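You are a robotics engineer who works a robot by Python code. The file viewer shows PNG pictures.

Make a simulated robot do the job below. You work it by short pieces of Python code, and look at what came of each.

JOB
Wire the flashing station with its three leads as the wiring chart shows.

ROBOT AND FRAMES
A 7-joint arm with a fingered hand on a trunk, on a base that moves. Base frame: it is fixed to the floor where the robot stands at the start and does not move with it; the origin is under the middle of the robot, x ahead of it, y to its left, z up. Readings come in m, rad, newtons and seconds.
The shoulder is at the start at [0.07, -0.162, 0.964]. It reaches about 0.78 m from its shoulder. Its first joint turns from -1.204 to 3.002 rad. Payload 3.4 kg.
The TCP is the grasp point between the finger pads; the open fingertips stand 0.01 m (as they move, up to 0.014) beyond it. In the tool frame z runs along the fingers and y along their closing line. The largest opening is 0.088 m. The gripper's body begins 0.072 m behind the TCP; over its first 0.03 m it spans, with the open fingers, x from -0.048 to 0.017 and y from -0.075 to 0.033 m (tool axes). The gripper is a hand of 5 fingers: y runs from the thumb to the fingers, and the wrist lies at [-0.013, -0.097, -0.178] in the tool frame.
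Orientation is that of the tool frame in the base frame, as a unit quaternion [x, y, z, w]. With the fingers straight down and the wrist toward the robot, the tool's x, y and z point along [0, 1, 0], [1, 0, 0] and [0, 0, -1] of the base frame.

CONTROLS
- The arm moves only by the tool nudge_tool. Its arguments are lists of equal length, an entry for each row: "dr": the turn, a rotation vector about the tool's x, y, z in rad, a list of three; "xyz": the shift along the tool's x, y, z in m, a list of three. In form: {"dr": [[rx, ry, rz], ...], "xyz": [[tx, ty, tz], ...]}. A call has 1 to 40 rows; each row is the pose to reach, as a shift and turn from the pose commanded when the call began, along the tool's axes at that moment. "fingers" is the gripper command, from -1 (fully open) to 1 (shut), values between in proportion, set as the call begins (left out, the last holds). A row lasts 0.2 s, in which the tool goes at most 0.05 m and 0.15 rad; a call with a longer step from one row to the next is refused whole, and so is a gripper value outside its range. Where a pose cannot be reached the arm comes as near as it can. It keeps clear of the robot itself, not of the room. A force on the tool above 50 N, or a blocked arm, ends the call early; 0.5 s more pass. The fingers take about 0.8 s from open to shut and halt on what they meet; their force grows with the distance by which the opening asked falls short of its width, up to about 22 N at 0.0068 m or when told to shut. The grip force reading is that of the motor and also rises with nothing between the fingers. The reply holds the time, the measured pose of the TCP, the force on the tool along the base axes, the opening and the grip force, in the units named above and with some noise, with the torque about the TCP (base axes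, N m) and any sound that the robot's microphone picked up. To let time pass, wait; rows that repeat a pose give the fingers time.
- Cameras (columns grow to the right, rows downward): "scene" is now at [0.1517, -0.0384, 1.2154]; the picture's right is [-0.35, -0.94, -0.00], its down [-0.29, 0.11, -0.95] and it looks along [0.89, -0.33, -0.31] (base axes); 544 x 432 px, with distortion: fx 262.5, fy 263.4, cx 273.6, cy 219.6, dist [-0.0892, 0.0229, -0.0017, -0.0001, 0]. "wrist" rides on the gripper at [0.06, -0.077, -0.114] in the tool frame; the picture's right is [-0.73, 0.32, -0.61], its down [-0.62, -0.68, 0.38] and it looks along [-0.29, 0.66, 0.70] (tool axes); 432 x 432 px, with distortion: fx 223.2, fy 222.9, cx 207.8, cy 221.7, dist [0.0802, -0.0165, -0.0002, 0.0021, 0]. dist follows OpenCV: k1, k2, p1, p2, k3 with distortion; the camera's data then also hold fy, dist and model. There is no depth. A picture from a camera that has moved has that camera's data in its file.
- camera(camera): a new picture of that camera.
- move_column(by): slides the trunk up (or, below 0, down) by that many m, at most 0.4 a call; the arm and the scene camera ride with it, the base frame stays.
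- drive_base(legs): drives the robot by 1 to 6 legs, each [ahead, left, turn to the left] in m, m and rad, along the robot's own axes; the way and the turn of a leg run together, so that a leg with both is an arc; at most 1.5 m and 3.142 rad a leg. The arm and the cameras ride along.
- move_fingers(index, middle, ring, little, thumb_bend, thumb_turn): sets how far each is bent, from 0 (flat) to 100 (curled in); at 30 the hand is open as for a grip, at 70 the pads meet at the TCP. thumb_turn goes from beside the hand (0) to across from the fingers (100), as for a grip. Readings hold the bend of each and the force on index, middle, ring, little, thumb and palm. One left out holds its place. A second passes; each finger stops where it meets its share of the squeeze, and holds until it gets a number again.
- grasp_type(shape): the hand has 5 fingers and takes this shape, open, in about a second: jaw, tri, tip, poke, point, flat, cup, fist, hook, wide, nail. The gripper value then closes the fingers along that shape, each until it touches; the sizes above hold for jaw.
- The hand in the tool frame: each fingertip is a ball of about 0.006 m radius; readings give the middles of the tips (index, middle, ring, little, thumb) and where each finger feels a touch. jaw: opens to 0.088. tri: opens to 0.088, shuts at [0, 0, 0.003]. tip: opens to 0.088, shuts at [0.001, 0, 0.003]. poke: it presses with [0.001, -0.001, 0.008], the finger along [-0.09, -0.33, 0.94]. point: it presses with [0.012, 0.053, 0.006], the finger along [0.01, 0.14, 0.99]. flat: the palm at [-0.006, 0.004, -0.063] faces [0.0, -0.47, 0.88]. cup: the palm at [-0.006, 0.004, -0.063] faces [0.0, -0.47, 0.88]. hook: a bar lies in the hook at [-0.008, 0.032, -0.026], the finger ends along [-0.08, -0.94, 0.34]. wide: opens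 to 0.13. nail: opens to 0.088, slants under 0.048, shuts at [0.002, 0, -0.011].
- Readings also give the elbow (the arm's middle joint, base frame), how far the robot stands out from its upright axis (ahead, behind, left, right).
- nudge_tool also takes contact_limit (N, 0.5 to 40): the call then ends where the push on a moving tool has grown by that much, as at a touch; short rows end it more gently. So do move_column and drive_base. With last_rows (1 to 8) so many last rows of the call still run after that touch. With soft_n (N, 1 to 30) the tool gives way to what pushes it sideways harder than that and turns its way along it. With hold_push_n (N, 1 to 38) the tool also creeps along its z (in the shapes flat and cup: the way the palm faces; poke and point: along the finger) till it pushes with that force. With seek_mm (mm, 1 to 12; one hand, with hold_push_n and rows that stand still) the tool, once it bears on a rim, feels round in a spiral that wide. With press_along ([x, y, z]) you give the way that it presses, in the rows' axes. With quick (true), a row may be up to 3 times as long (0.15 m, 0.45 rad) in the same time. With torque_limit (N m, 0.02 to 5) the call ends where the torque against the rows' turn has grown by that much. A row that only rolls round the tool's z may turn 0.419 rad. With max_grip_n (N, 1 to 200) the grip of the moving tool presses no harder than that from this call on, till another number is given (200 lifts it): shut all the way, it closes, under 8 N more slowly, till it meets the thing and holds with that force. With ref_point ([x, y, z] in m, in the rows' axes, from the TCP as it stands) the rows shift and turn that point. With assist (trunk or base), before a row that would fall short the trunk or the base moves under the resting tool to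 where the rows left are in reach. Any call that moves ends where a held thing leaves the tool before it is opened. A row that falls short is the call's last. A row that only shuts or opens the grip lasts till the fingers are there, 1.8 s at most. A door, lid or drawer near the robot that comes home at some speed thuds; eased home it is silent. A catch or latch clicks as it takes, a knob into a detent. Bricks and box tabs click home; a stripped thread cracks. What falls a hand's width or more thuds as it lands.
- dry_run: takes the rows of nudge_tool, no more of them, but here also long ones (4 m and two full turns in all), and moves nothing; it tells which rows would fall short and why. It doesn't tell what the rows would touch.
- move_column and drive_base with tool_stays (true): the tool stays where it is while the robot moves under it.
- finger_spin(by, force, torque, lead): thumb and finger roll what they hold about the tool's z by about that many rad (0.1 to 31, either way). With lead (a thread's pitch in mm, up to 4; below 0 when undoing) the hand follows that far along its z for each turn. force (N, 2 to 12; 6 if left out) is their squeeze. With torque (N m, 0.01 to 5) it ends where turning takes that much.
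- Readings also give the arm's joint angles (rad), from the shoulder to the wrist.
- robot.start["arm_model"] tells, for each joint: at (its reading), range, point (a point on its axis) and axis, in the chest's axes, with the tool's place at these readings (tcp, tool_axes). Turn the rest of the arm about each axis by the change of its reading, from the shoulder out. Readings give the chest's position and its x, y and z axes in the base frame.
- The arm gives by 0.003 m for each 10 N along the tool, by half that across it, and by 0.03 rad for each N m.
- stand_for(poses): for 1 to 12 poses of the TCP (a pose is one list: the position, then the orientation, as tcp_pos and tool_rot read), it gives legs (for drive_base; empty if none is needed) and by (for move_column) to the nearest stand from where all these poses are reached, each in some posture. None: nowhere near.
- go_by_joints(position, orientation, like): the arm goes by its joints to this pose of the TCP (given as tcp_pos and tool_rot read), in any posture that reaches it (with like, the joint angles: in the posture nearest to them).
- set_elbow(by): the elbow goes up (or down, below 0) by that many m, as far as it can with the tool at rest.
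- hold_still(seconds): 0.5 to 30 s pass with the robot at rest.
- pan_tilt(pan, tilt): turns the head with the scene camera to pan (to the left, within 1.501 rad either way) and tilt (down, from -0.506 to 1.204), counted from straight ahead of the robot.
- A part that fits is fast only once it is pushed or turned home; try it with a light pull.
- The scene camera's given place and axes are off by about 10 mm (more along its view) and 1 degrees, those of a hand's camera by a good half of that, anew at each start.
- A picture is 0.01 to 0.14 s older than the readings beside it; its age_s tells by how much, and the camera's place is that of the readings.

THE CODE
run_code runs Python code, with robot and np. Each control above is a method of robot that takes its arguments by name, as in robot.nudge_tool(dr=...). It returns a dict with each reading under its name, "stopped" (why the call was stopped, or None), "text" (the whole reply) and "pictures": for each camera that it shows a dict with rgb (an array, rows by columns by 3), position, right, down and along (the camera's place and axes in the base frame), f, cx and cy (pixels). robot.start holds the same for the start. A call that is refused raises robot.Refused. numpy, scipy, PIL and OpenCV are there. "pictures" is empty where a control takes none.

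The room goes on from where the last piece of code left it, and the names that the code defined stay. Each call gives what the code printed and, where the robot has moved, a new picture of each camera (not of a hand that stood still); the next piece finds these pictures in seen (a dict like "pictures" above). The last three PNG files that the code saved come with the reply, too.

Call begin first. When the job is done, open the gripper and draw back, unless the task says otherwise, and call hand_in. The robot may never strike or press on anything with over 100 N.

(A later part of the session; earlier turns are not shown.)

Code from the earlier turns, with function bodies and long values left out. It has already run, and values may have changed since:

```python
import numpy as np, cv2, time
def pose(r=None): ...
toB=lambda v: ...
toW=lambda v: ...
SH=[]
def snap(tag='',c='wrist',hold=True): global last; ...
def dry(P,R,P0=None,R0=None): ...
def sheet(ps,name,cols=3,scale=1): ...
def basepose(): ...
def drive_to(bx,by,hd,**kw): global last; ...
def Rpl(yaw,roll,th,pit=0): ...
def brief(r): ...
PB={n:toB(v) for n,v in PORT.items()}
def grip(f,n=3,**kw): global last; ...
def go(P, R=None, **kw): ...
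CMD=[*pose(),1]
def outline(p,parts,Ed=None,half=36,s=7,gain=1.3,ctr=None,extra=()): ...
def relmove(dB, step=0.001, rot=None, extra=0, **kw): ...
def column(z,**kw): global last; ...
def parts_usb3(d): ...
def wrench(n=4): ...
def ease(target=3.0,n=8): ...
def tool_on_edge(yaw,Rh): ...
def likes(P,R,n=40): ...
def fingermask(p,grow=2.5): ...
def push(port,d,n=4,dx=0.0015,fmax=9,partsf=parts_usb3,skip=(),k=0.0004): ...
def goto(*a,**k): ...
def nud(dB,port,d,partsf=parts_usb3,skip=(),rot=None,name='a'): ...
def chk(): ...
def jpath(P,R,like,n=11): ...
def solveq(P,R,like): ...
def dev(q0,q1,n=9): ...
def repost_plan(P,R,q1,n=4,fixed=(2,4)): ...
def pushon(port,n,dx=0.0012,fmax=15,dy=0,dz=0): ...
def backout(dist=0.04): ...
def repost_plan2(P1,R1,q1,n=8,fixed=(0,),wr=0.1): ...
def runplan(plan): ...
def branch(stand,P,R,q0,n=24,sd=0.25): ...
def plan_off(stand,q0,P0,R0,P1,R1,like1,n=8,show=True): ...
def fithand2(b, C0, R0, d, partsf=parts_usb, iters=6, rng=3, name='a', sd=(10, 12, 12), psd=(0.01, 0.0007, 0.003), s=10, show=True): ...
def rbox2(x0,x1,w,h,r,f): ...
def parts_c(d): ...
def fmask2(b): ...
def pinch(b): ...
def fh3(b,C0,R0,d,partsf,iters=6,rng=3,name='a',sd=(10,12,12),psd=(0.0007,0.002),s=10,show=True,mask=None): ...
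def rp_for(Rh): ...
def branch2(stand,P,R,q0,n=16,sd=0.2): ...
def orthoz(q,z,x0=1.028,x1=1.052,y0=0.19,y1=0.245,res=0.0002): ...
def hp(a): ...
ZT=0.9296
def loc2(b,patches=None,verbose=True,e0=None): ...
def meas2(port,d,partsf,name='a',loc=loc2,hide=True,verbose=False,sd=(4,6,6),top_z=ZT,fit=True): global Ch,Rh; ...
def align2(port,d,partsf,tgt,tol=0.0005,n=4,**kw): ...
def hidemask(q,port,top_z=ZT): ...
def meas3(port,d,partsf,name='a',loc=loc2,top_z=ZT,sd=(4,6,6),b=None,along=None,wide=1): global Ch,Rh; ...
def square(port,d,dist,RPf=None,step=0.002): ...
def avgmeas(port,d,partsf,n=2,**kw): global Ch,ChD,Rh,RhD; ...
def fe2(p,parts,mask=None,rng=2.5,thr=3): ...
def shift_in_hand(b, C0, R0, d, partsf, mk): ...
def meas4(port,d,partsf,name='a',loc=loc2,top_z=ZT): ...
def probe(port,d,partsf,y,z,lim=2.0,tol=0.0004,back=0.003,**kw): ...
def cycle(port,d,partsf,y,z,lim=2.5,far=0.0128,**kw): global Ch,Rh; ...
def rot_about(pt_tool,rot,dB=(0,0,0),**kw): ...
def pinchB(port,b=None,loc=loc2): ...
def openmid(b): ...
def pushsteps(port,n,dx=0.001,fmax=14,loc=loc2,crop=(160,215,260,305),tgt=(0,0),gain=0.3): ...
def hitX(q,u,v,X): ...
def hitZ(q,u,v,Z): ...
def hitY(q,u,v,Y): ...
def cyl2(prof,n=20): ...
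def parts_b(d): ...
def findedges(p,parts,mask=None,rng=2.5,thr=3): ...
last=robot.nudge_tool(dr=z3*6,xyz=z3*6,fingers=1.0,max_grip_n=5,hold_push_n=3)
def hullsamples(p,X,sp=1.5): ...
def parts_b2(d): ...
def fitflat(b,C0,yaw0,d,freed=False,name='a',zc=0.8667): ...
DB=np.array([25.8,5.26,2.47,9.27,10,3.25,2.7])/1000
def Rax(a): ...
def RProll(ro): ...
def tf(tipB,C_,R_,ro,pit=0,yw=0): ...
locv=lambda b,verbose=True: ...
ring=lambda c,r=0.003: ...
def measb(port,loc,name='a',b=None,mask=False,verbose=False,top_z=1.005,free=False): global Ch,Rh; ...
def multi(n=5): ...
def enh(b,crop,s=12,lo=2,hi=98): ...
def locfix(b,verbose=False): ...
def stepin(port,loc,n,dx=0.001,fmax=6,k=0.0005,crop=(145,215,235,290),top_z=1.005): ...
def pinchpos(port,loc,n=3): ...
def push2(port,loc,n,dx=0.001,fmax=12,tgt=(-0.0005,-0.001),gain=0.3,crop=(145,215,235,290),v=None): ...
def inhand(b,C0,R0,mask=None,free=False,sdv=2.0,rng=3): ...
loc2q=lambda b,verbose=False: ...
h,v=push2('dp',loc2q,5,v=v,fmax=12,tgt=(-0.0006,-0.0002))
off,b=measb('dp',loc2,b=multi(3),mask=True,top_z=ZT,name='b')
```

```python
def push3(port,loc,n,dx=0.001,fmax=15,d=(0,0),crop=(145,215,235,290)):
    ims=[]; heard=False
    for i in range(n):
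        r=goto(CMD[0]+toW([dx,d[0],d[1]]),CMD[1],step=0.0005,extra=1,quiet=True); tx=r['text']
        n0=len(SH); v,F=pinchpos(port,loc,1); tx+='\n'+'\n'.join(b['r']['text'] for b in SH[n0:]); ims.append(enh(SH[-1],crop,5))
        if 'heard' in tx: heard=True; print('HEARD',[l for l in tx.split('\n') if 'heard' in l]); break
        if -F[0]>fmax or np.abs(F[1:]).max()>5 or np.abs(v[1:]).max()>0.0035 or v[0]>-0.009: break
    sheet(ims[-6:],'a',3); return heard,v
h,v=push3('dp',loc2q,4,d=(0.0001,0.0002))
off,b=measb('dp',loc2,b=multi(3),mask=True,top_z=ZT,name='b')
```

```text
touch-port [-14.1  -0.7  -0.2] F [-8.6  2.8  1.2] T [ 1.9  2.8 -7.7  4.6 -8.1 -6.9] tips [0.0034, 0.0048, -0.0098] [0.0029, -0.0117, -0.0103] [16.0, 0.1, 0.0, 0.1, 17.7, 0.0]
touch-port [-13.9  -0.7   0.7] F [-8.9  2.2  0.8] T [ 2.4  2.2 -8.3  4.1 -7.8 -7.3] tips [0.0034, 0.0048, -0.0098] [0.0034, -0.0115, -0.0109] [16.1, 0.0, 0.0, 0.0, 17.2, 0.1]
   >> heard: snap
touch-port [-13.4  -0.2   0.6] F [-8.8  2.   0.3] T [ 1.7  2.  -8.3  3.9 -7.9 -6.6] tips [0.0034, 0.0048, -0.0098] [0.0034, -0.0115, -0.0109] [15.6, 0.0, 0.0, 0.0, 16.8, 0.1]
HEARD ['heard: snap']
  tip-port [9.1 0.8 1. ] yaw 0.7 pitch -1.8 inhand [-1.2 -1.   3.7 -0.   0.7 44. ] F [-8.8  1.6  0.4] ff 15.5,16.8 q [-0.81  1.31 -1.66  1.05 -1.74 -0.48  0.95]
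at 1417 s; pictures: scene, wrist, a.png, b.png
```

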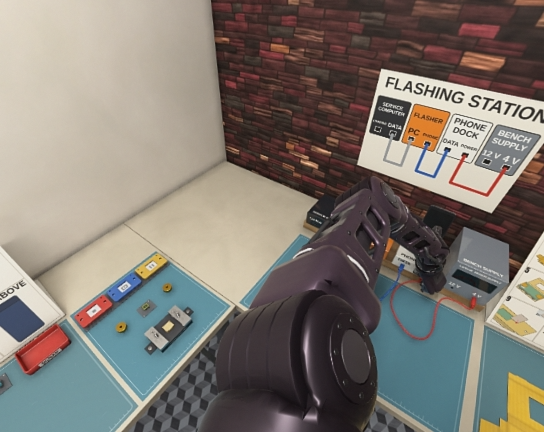

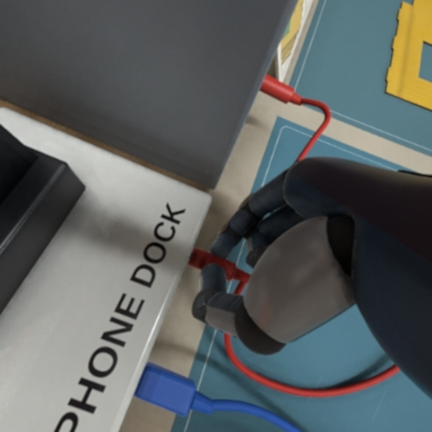

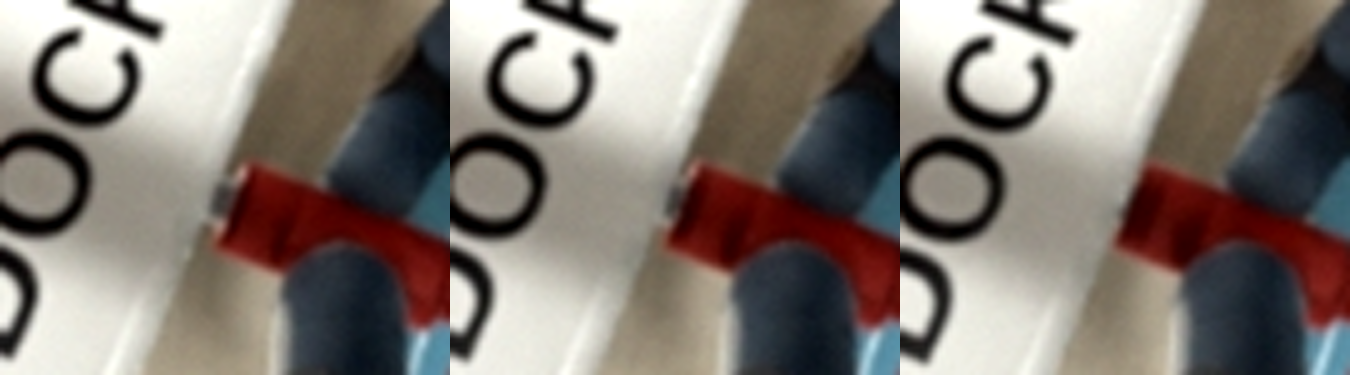

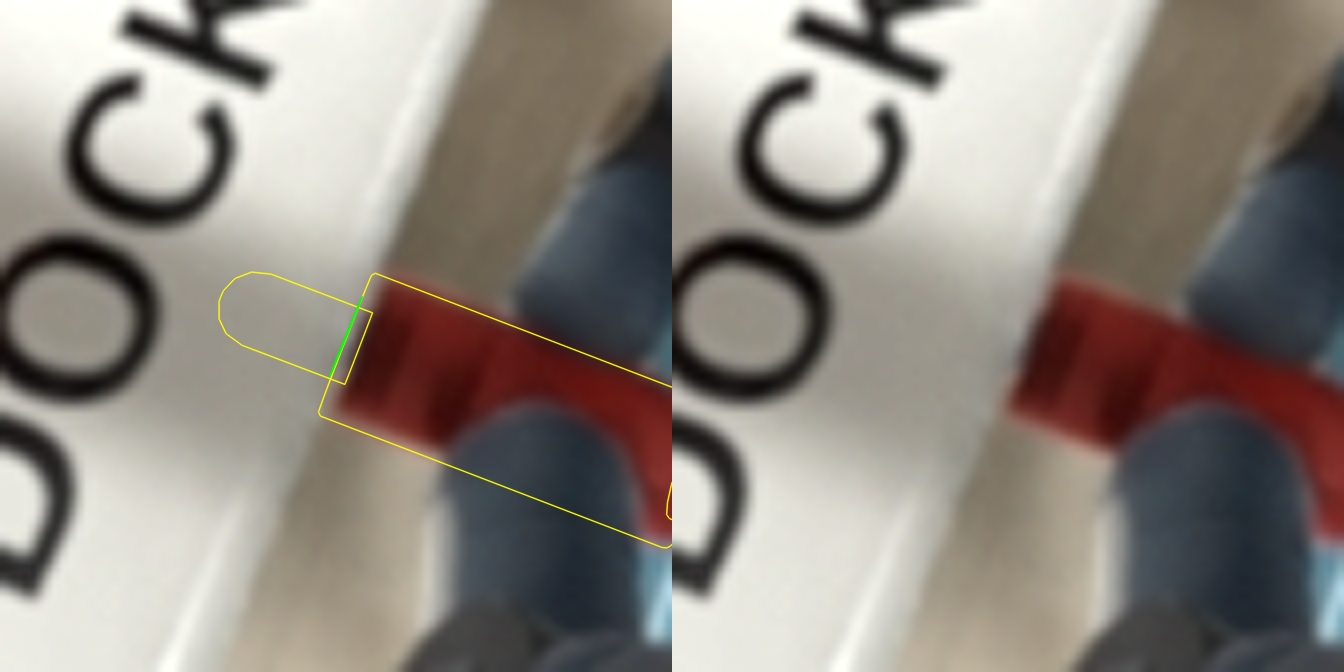

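```python
h,v=push3('dp',loc2q,4,fmax=13)
ease(0.0,10)
F=toB(last['mean force']); relmove([0,np.clip(F[1]*0.0003,-0.001,0.001),np.clip(F[2]*0.0003,-0.001,0.001)],step=0.001,extra=1,quiet=True)
ease(-2.0,4); b1=snap('pull'); print('pull',toB(last['mean force']))
ease(3.0,5)
grip(0.75,3,max_grip_n=200); grip(0.5,3)
b2=snap('rel')
relmove(toB(-CMD[1][:,2])*0.025,step=0.003,contact_limit=3,quiet=True); brief(last)
relmove([-0.025,0,0.01],step=0.006,contact_limit=3,quiet=True); brief(last)
b3=multi(4)
sheet([enh(b,(145,215,235,290),5) for b in (b1,b2)],'b',2)
```

```text
touch-port [-12.7  -0.2   1. ] F [-9.1  1.9  0.7] T [ 1.4  2.4 -8.   4.3 -8.4 -7.7] tips [0.0034, 0.0048, -0.0098] [0.0034, -0.0115, -0.0109] [15.6, 0.0, 0.1, 0.0, 16.9, 0.0]
touch-port [-12.3   0.    0.7] F [-10.5   3.2   0.4] T [ 1.8  1.8 -7.7  4.  -8.6 -7.2] tips [0.0034, 0.0048, -0.0098] [0.0034, -0.0115, -0.0109] [15.0, 0.1, 0.1, 0.0, 17.6, 0.1]
touch-port [-11.4  -0.1   0.4] F [-14.4   3.1   1.1] T [ 2.5  2.  -7.   3.9 -8.5 -7. ] tips [0.0034, 0.0048, -0.0098] [0.0034, -0.0115, -0.0109] [15.2, 0.2, 0.0, 0.0, 18.0, 0.0]
t 1426.5 B [1.0119 0.1618 0.8996] F [ 0.8  2.3 -1.2] open 0.0022 ff [15.3, 0.1, 0.1, 0.0, 17.9, 0.0] q [-0.81  1.32 -1.65  1.07 -1.71 -0.48  0.92] elbow [0.77 0.34 1.24] stopped None
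   >> touch: [[0.002, 0.0024, -0.0065], -, -, -, [0.005, -0.0073, -0.0072]]
t 1428.6 B [1.0108 0.161  0.8992] F [2.6 1.6 0.5] open 0.0018 ff [15.3, 0.0, 0.0, 0.0, 17.4, 0.1] q [-0.81  1.33 -1.64  1.08 -1.71 -0.48  0.91] elbow [0.77 0.34 1.24] stopped None
   >> touch: [[0.0017, 0.0013, -0.007], -, -, -, [0.0063, -0.0081, -0.0074]]
pull [2.1846 1.8835 0.35  ]
t 1435.6 B [1.0139 0.1601 0.8982] F [-3.9  1.7  0.5] open 0.003 ff [13.5, 0.1, 0.0, 0.0, 15.0, 0.0] q [-0.81  1.31 -1.66  1.04 -1.74 -0.48  0.96] elbow [0.77 0.33 1.24] stopped None
   >> touch: [[-0.0001, 0.002, -0.0056], -, -, -, [0.0034, -0.0069, -0.0067]]
t 1438.0 B [1.0141 0.1603 0.8981] F [-0.6  0.4  0.4] open 0.0114 ff [0.0, 0.0, 0.0, 0.0, 0.8, 0.1] q [-0.81  1.32 -1.66  1.05 -1.74 -0.48  0.95] elbow [0.77 0.34 1.24] stopped None
   >> touch: [-, -, -, -, [0.0014, -0.0082, -0.0092]]
t 1439.6 B [1.0132 0.1601 0.8987] F [-0.1  0.2  0.2] open 0.0232 ff [0.0, 0.0, 0.0, 0.0, 0.0, 0.0] q [-0.81  1.32 -1.65  1.06 -1.73 -0.48  0.94] elbow [0.78 0.34 1.24] stopped None
t 1442.3 B [1.0048 0.1521 0.9211] F [-0.3  0.2  0.3] open 0.0232 ff [0.1, 0.0, 0.0, 0.1, 0.1, 0.1] q [-0.87  1.38 -1.64  1.18 -1.59 -0.52  0.79] elbow [0.78 0.35 1.26] stopped None
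t 1444.0 B [0.9799 0.1533 0.9302] F [-0.3  0.3  0.2] open 0.0232 ff [0.0, 0.1, 0.0, 0.1, 0.1, 0.0] q [-0.88  1.44 -1.62  1.36 -1.41 -0.53  0.57] elbow [0.78 0.36 1.27] stopped None
at 1444 s; pictures: scene, wrist, a.png, b.png
```

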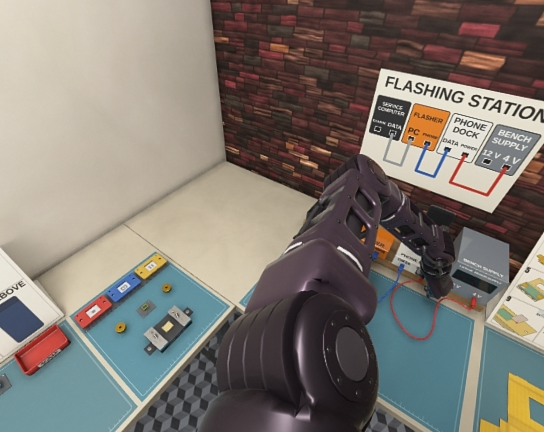

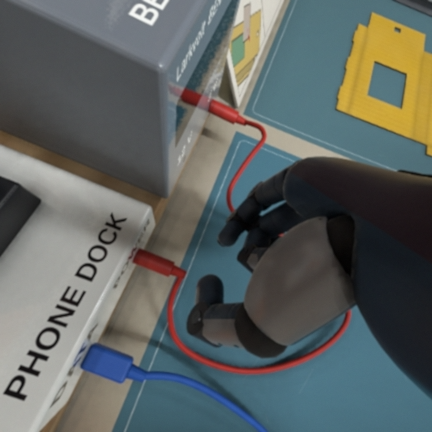

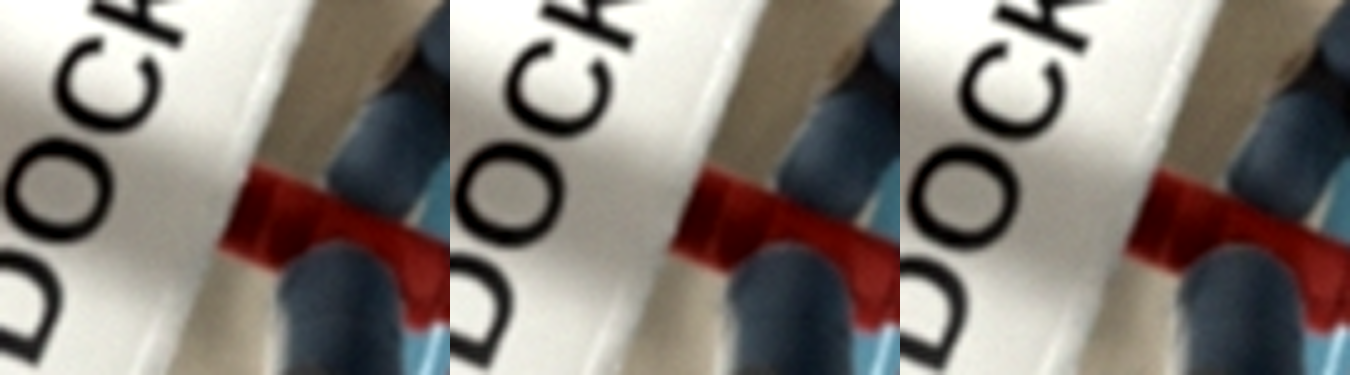

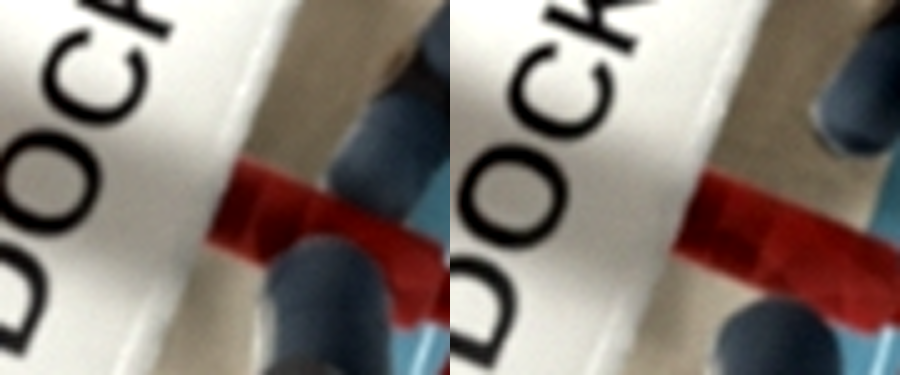

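```python
P,R,q=loc2(b3)
ims=[]
for port in ('dp','v4'):
    parts=[toW(PB[port]+[-0.0006,0,0]+X) for X in parts_b(DB)]
    ims+= [outline(q,[parts[0],parts[2]],None,half=34,s=8,gain=1.5),outline(q,[],None,half=34,s=8,gain=1.5,ctr=np.concatenate([parts[0],parts[2]]).mean(0))]
sheet(ims,'a',2)
```

```text
top feat 5 [0.99 0.98 0.96 0.91 0.8 ] shift B [-0.   0.2 -0.5] left [ 0.1 -0.  -0.   0.1  0.1 -0.  -0.   0.1 -0.1 -0. ]
at 1444 s; pictures: a.png
```

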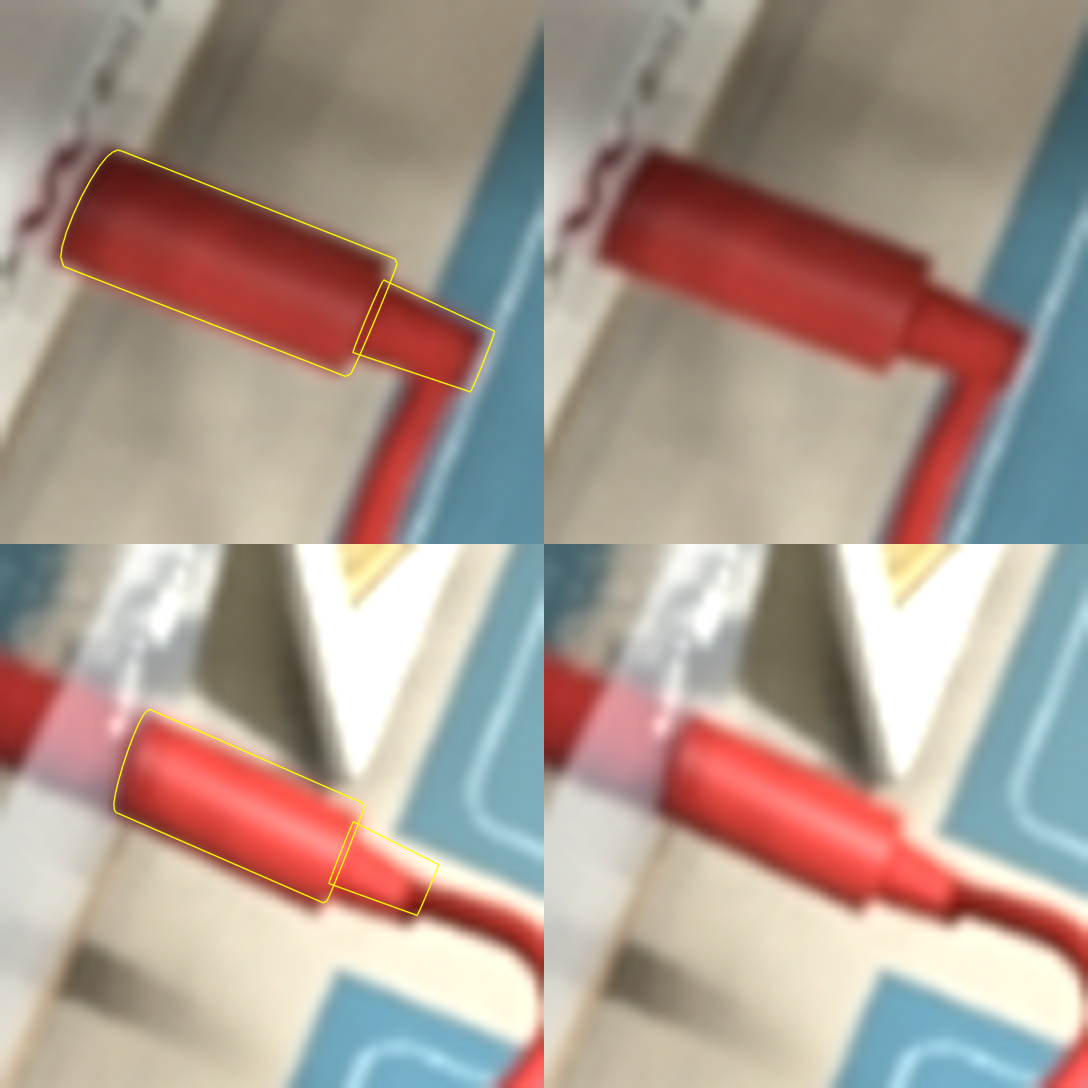

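```python
go(np.array([0.90,0.16,0.99]),Rpl(10,15,30),step=0.012,astep=0.04,quiet=True,contact_limit=4); brief(last)
vs=[]
for P_,R_ in (([0.88,0.14,0.97],Rpl(35,5,25)),([0.88,0.27,0.97],Rpl(50,10,20)),([0.88,0.38,0.97],Rpl(60,15,15))):
    t=dry(toW(P_),R_).split('\n')[0]; print(t[:120])
    if t.startswith('every'):
        go(np.array(P_),R_,step=0.015,astep=0.05,quiet=True,extra=1); vs.append(multi(3))
sheet([cv2.resize(b['rgb'][0:260],None,fx=2,fy=2,interpolation=cv2.INTER_CUBIC) for b in vs],'a',2)
```

```text
t 1449.4 B [0.9006 0.1605 0.9904] F [ 0.5 -0.1 -0.7] open 0.0232 ff [0.0, 0.0, 0.1, 0.1, 0.0, 0.0] q [-0.89  1.66 -1.61  1.98 -0.59 -0.75 -0.46] elbow [0.76 0.41 1.31] stopped None
every row is in reach
every row is in reach
every row is in reach
at 1458 s; pictures: scene, wrist, a.png
```

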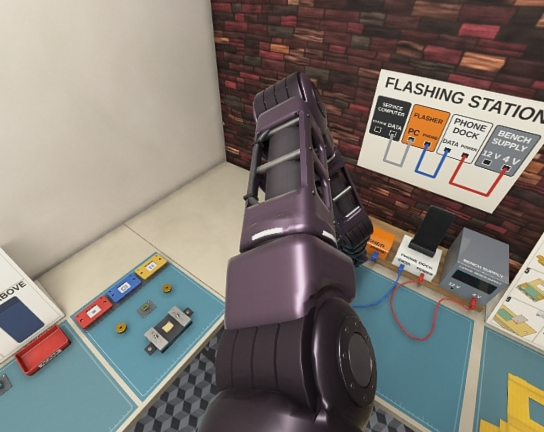

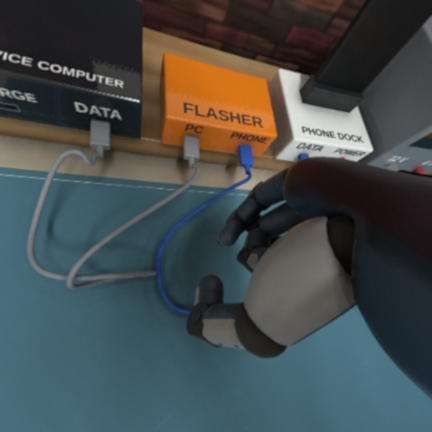

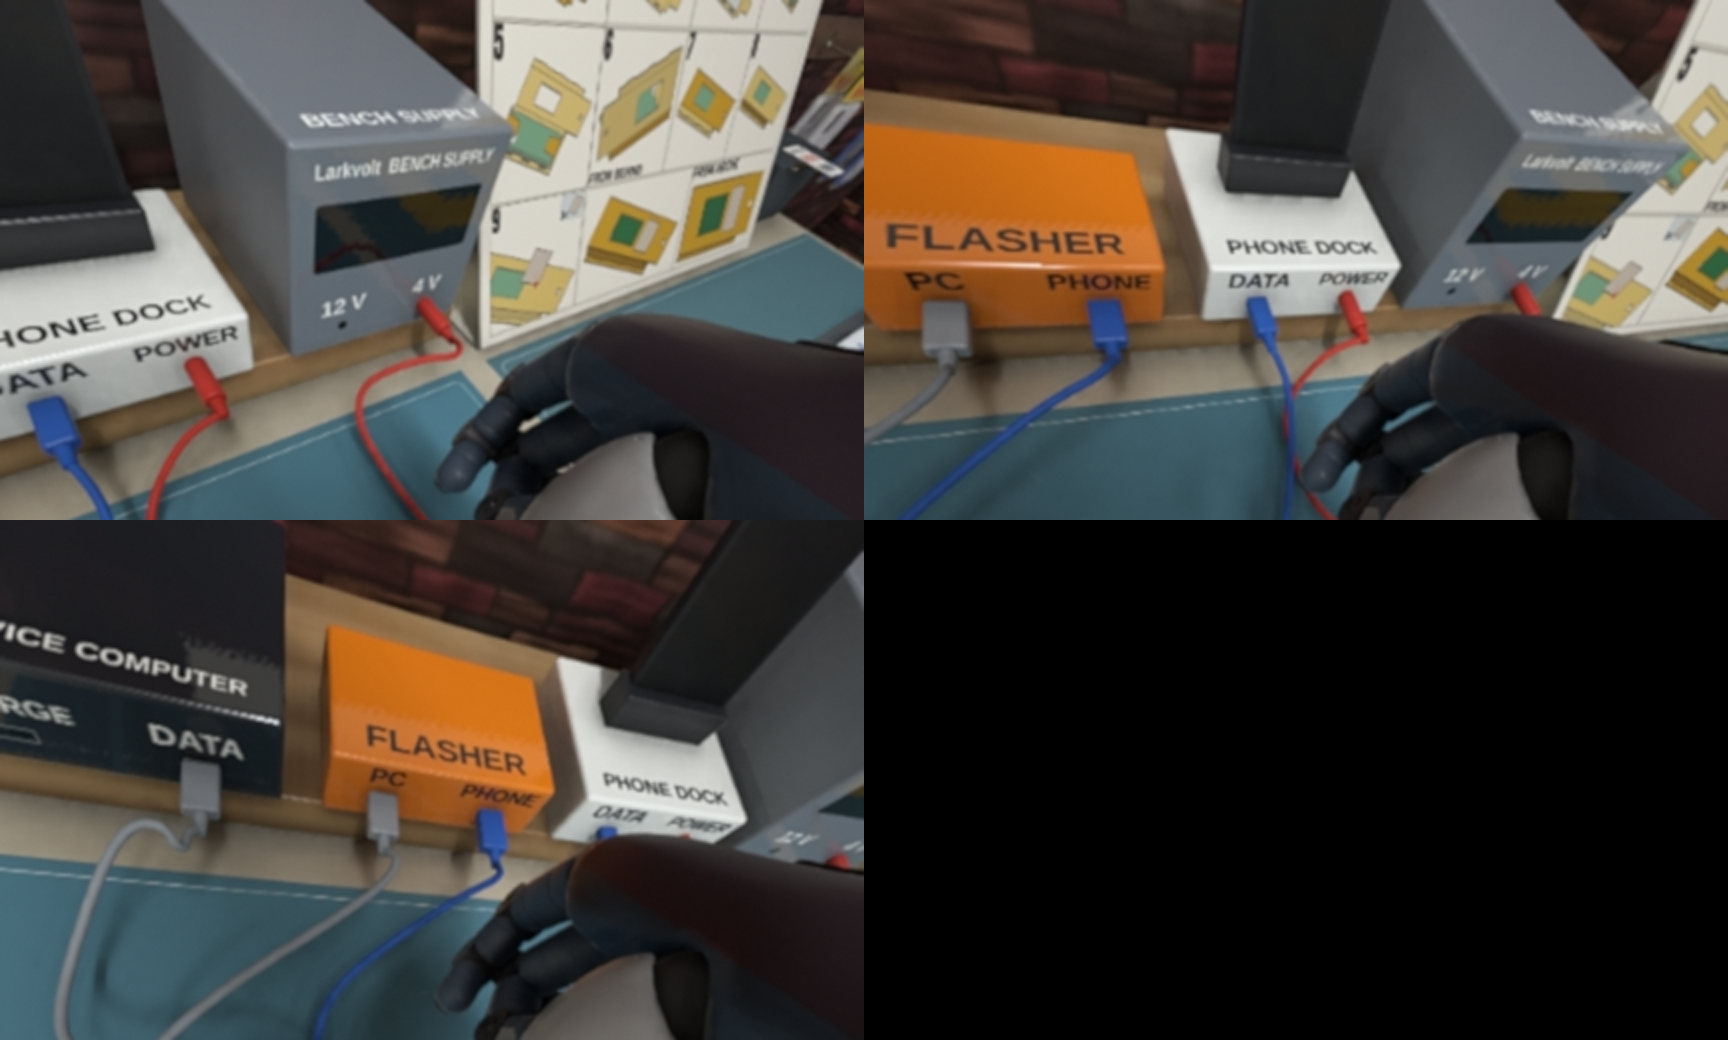

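```python
column(1.41)
grip(-1.0,5)
drive_to(0.10,0.10,112,contact_limit=8); CMD[:]=[*pose(),1]
bx,by,hd=basepose(); drive_to(bx,by,45,contact_limit=8) if False else None
last=robot.hold_still(seconds=3); brief(last)
s=snap('end','scene')
sheet([cv2.resize(s['rgb'][60:340,280:544],None,fx=4,fy=4,interpolation=cv2.INTER_CUBIC)],'a',1)
```

```text
t 1459.8 B [0.8789 0.3794 1.0663] F [-0.  -0.1  0. ] open 0.0232 ff [0.1, 0.1, 0.1, 0.0, 0.0, 0.0] q [-0.7   1.97 -1.41  1.96 -0.63 -0.54 -1.31] elbow [0.73 0.47 1.48] stopped None
chest 1.4094
t 1465.8 B [0.8784 0.3795 1.0664] F [ 0.1 -0.  -0.1] open 0.0783 ff [0.0, 0.1, 0.0, 0.0, 0.0, 0.0] q [-0.7   1.97 -1.41  1.96 -0.63 -0.54 -1.31] elbow [0.73 0.47 1.48] stopped None
t 1471.7 B [0.6328 0.3094 1.0664] F [-0.5  0.2 -0.4] open 0.0783 ff [0.0, 0.0, 0.0, 0.0, 0.0, 0.0] q [-0.7   1.97 -1.41  1.96 -0.63 -0.54 -1.31] elbow [0.48 0.4  1.48] stopped None
base [  0.106   0.102 111.786] [0.261, 0.261, 0.261, 0.606] [0.1489, 0.0006, 1.4094]
t 1474.8 B [0.6326 0.3095 1.0666] F [-0.   0.1 -0.2] open 0.0783 ff [0.0, 0.0, 0.1, 0.0, 0.0, 0.1] q [-0.7   1.97 -1.41  1.96 -0.63 -0.54 -1.31] elbow [0.48 0.4  1.48] stopped None
at 1476 s; pictures: scene, wrist, a.png
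```

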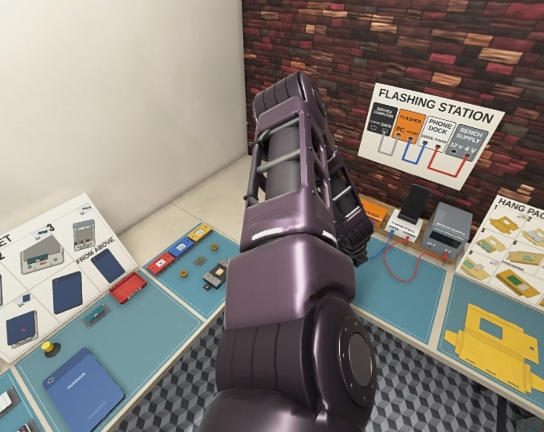

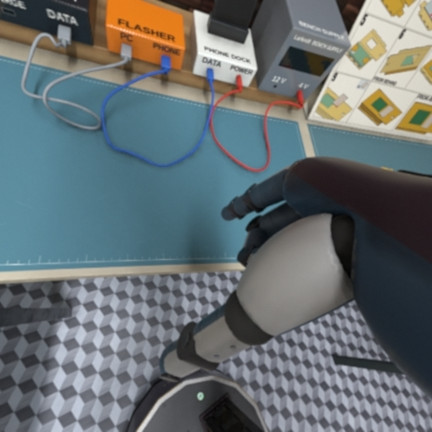

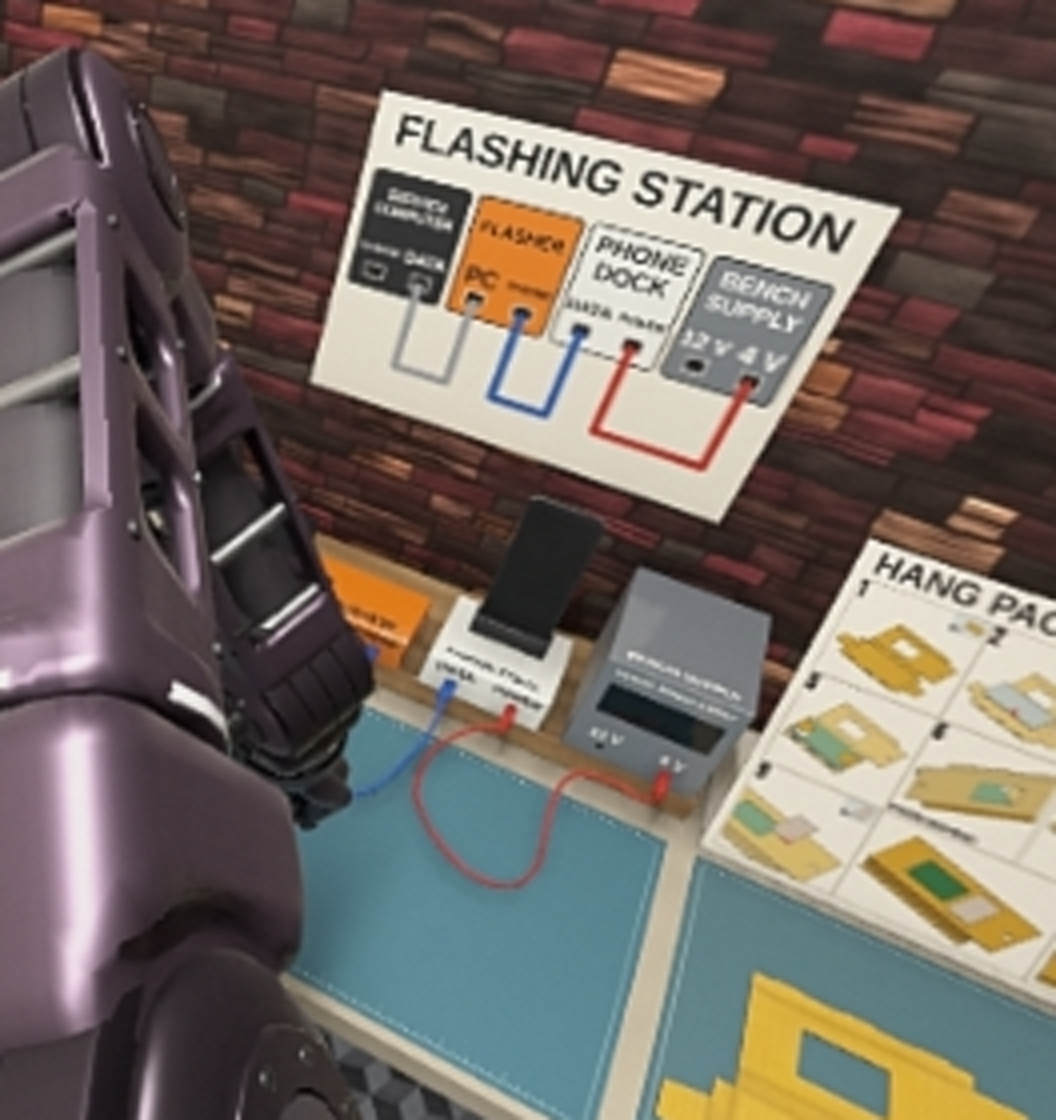

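Request:
hand_in()

```text
Handed in.
```

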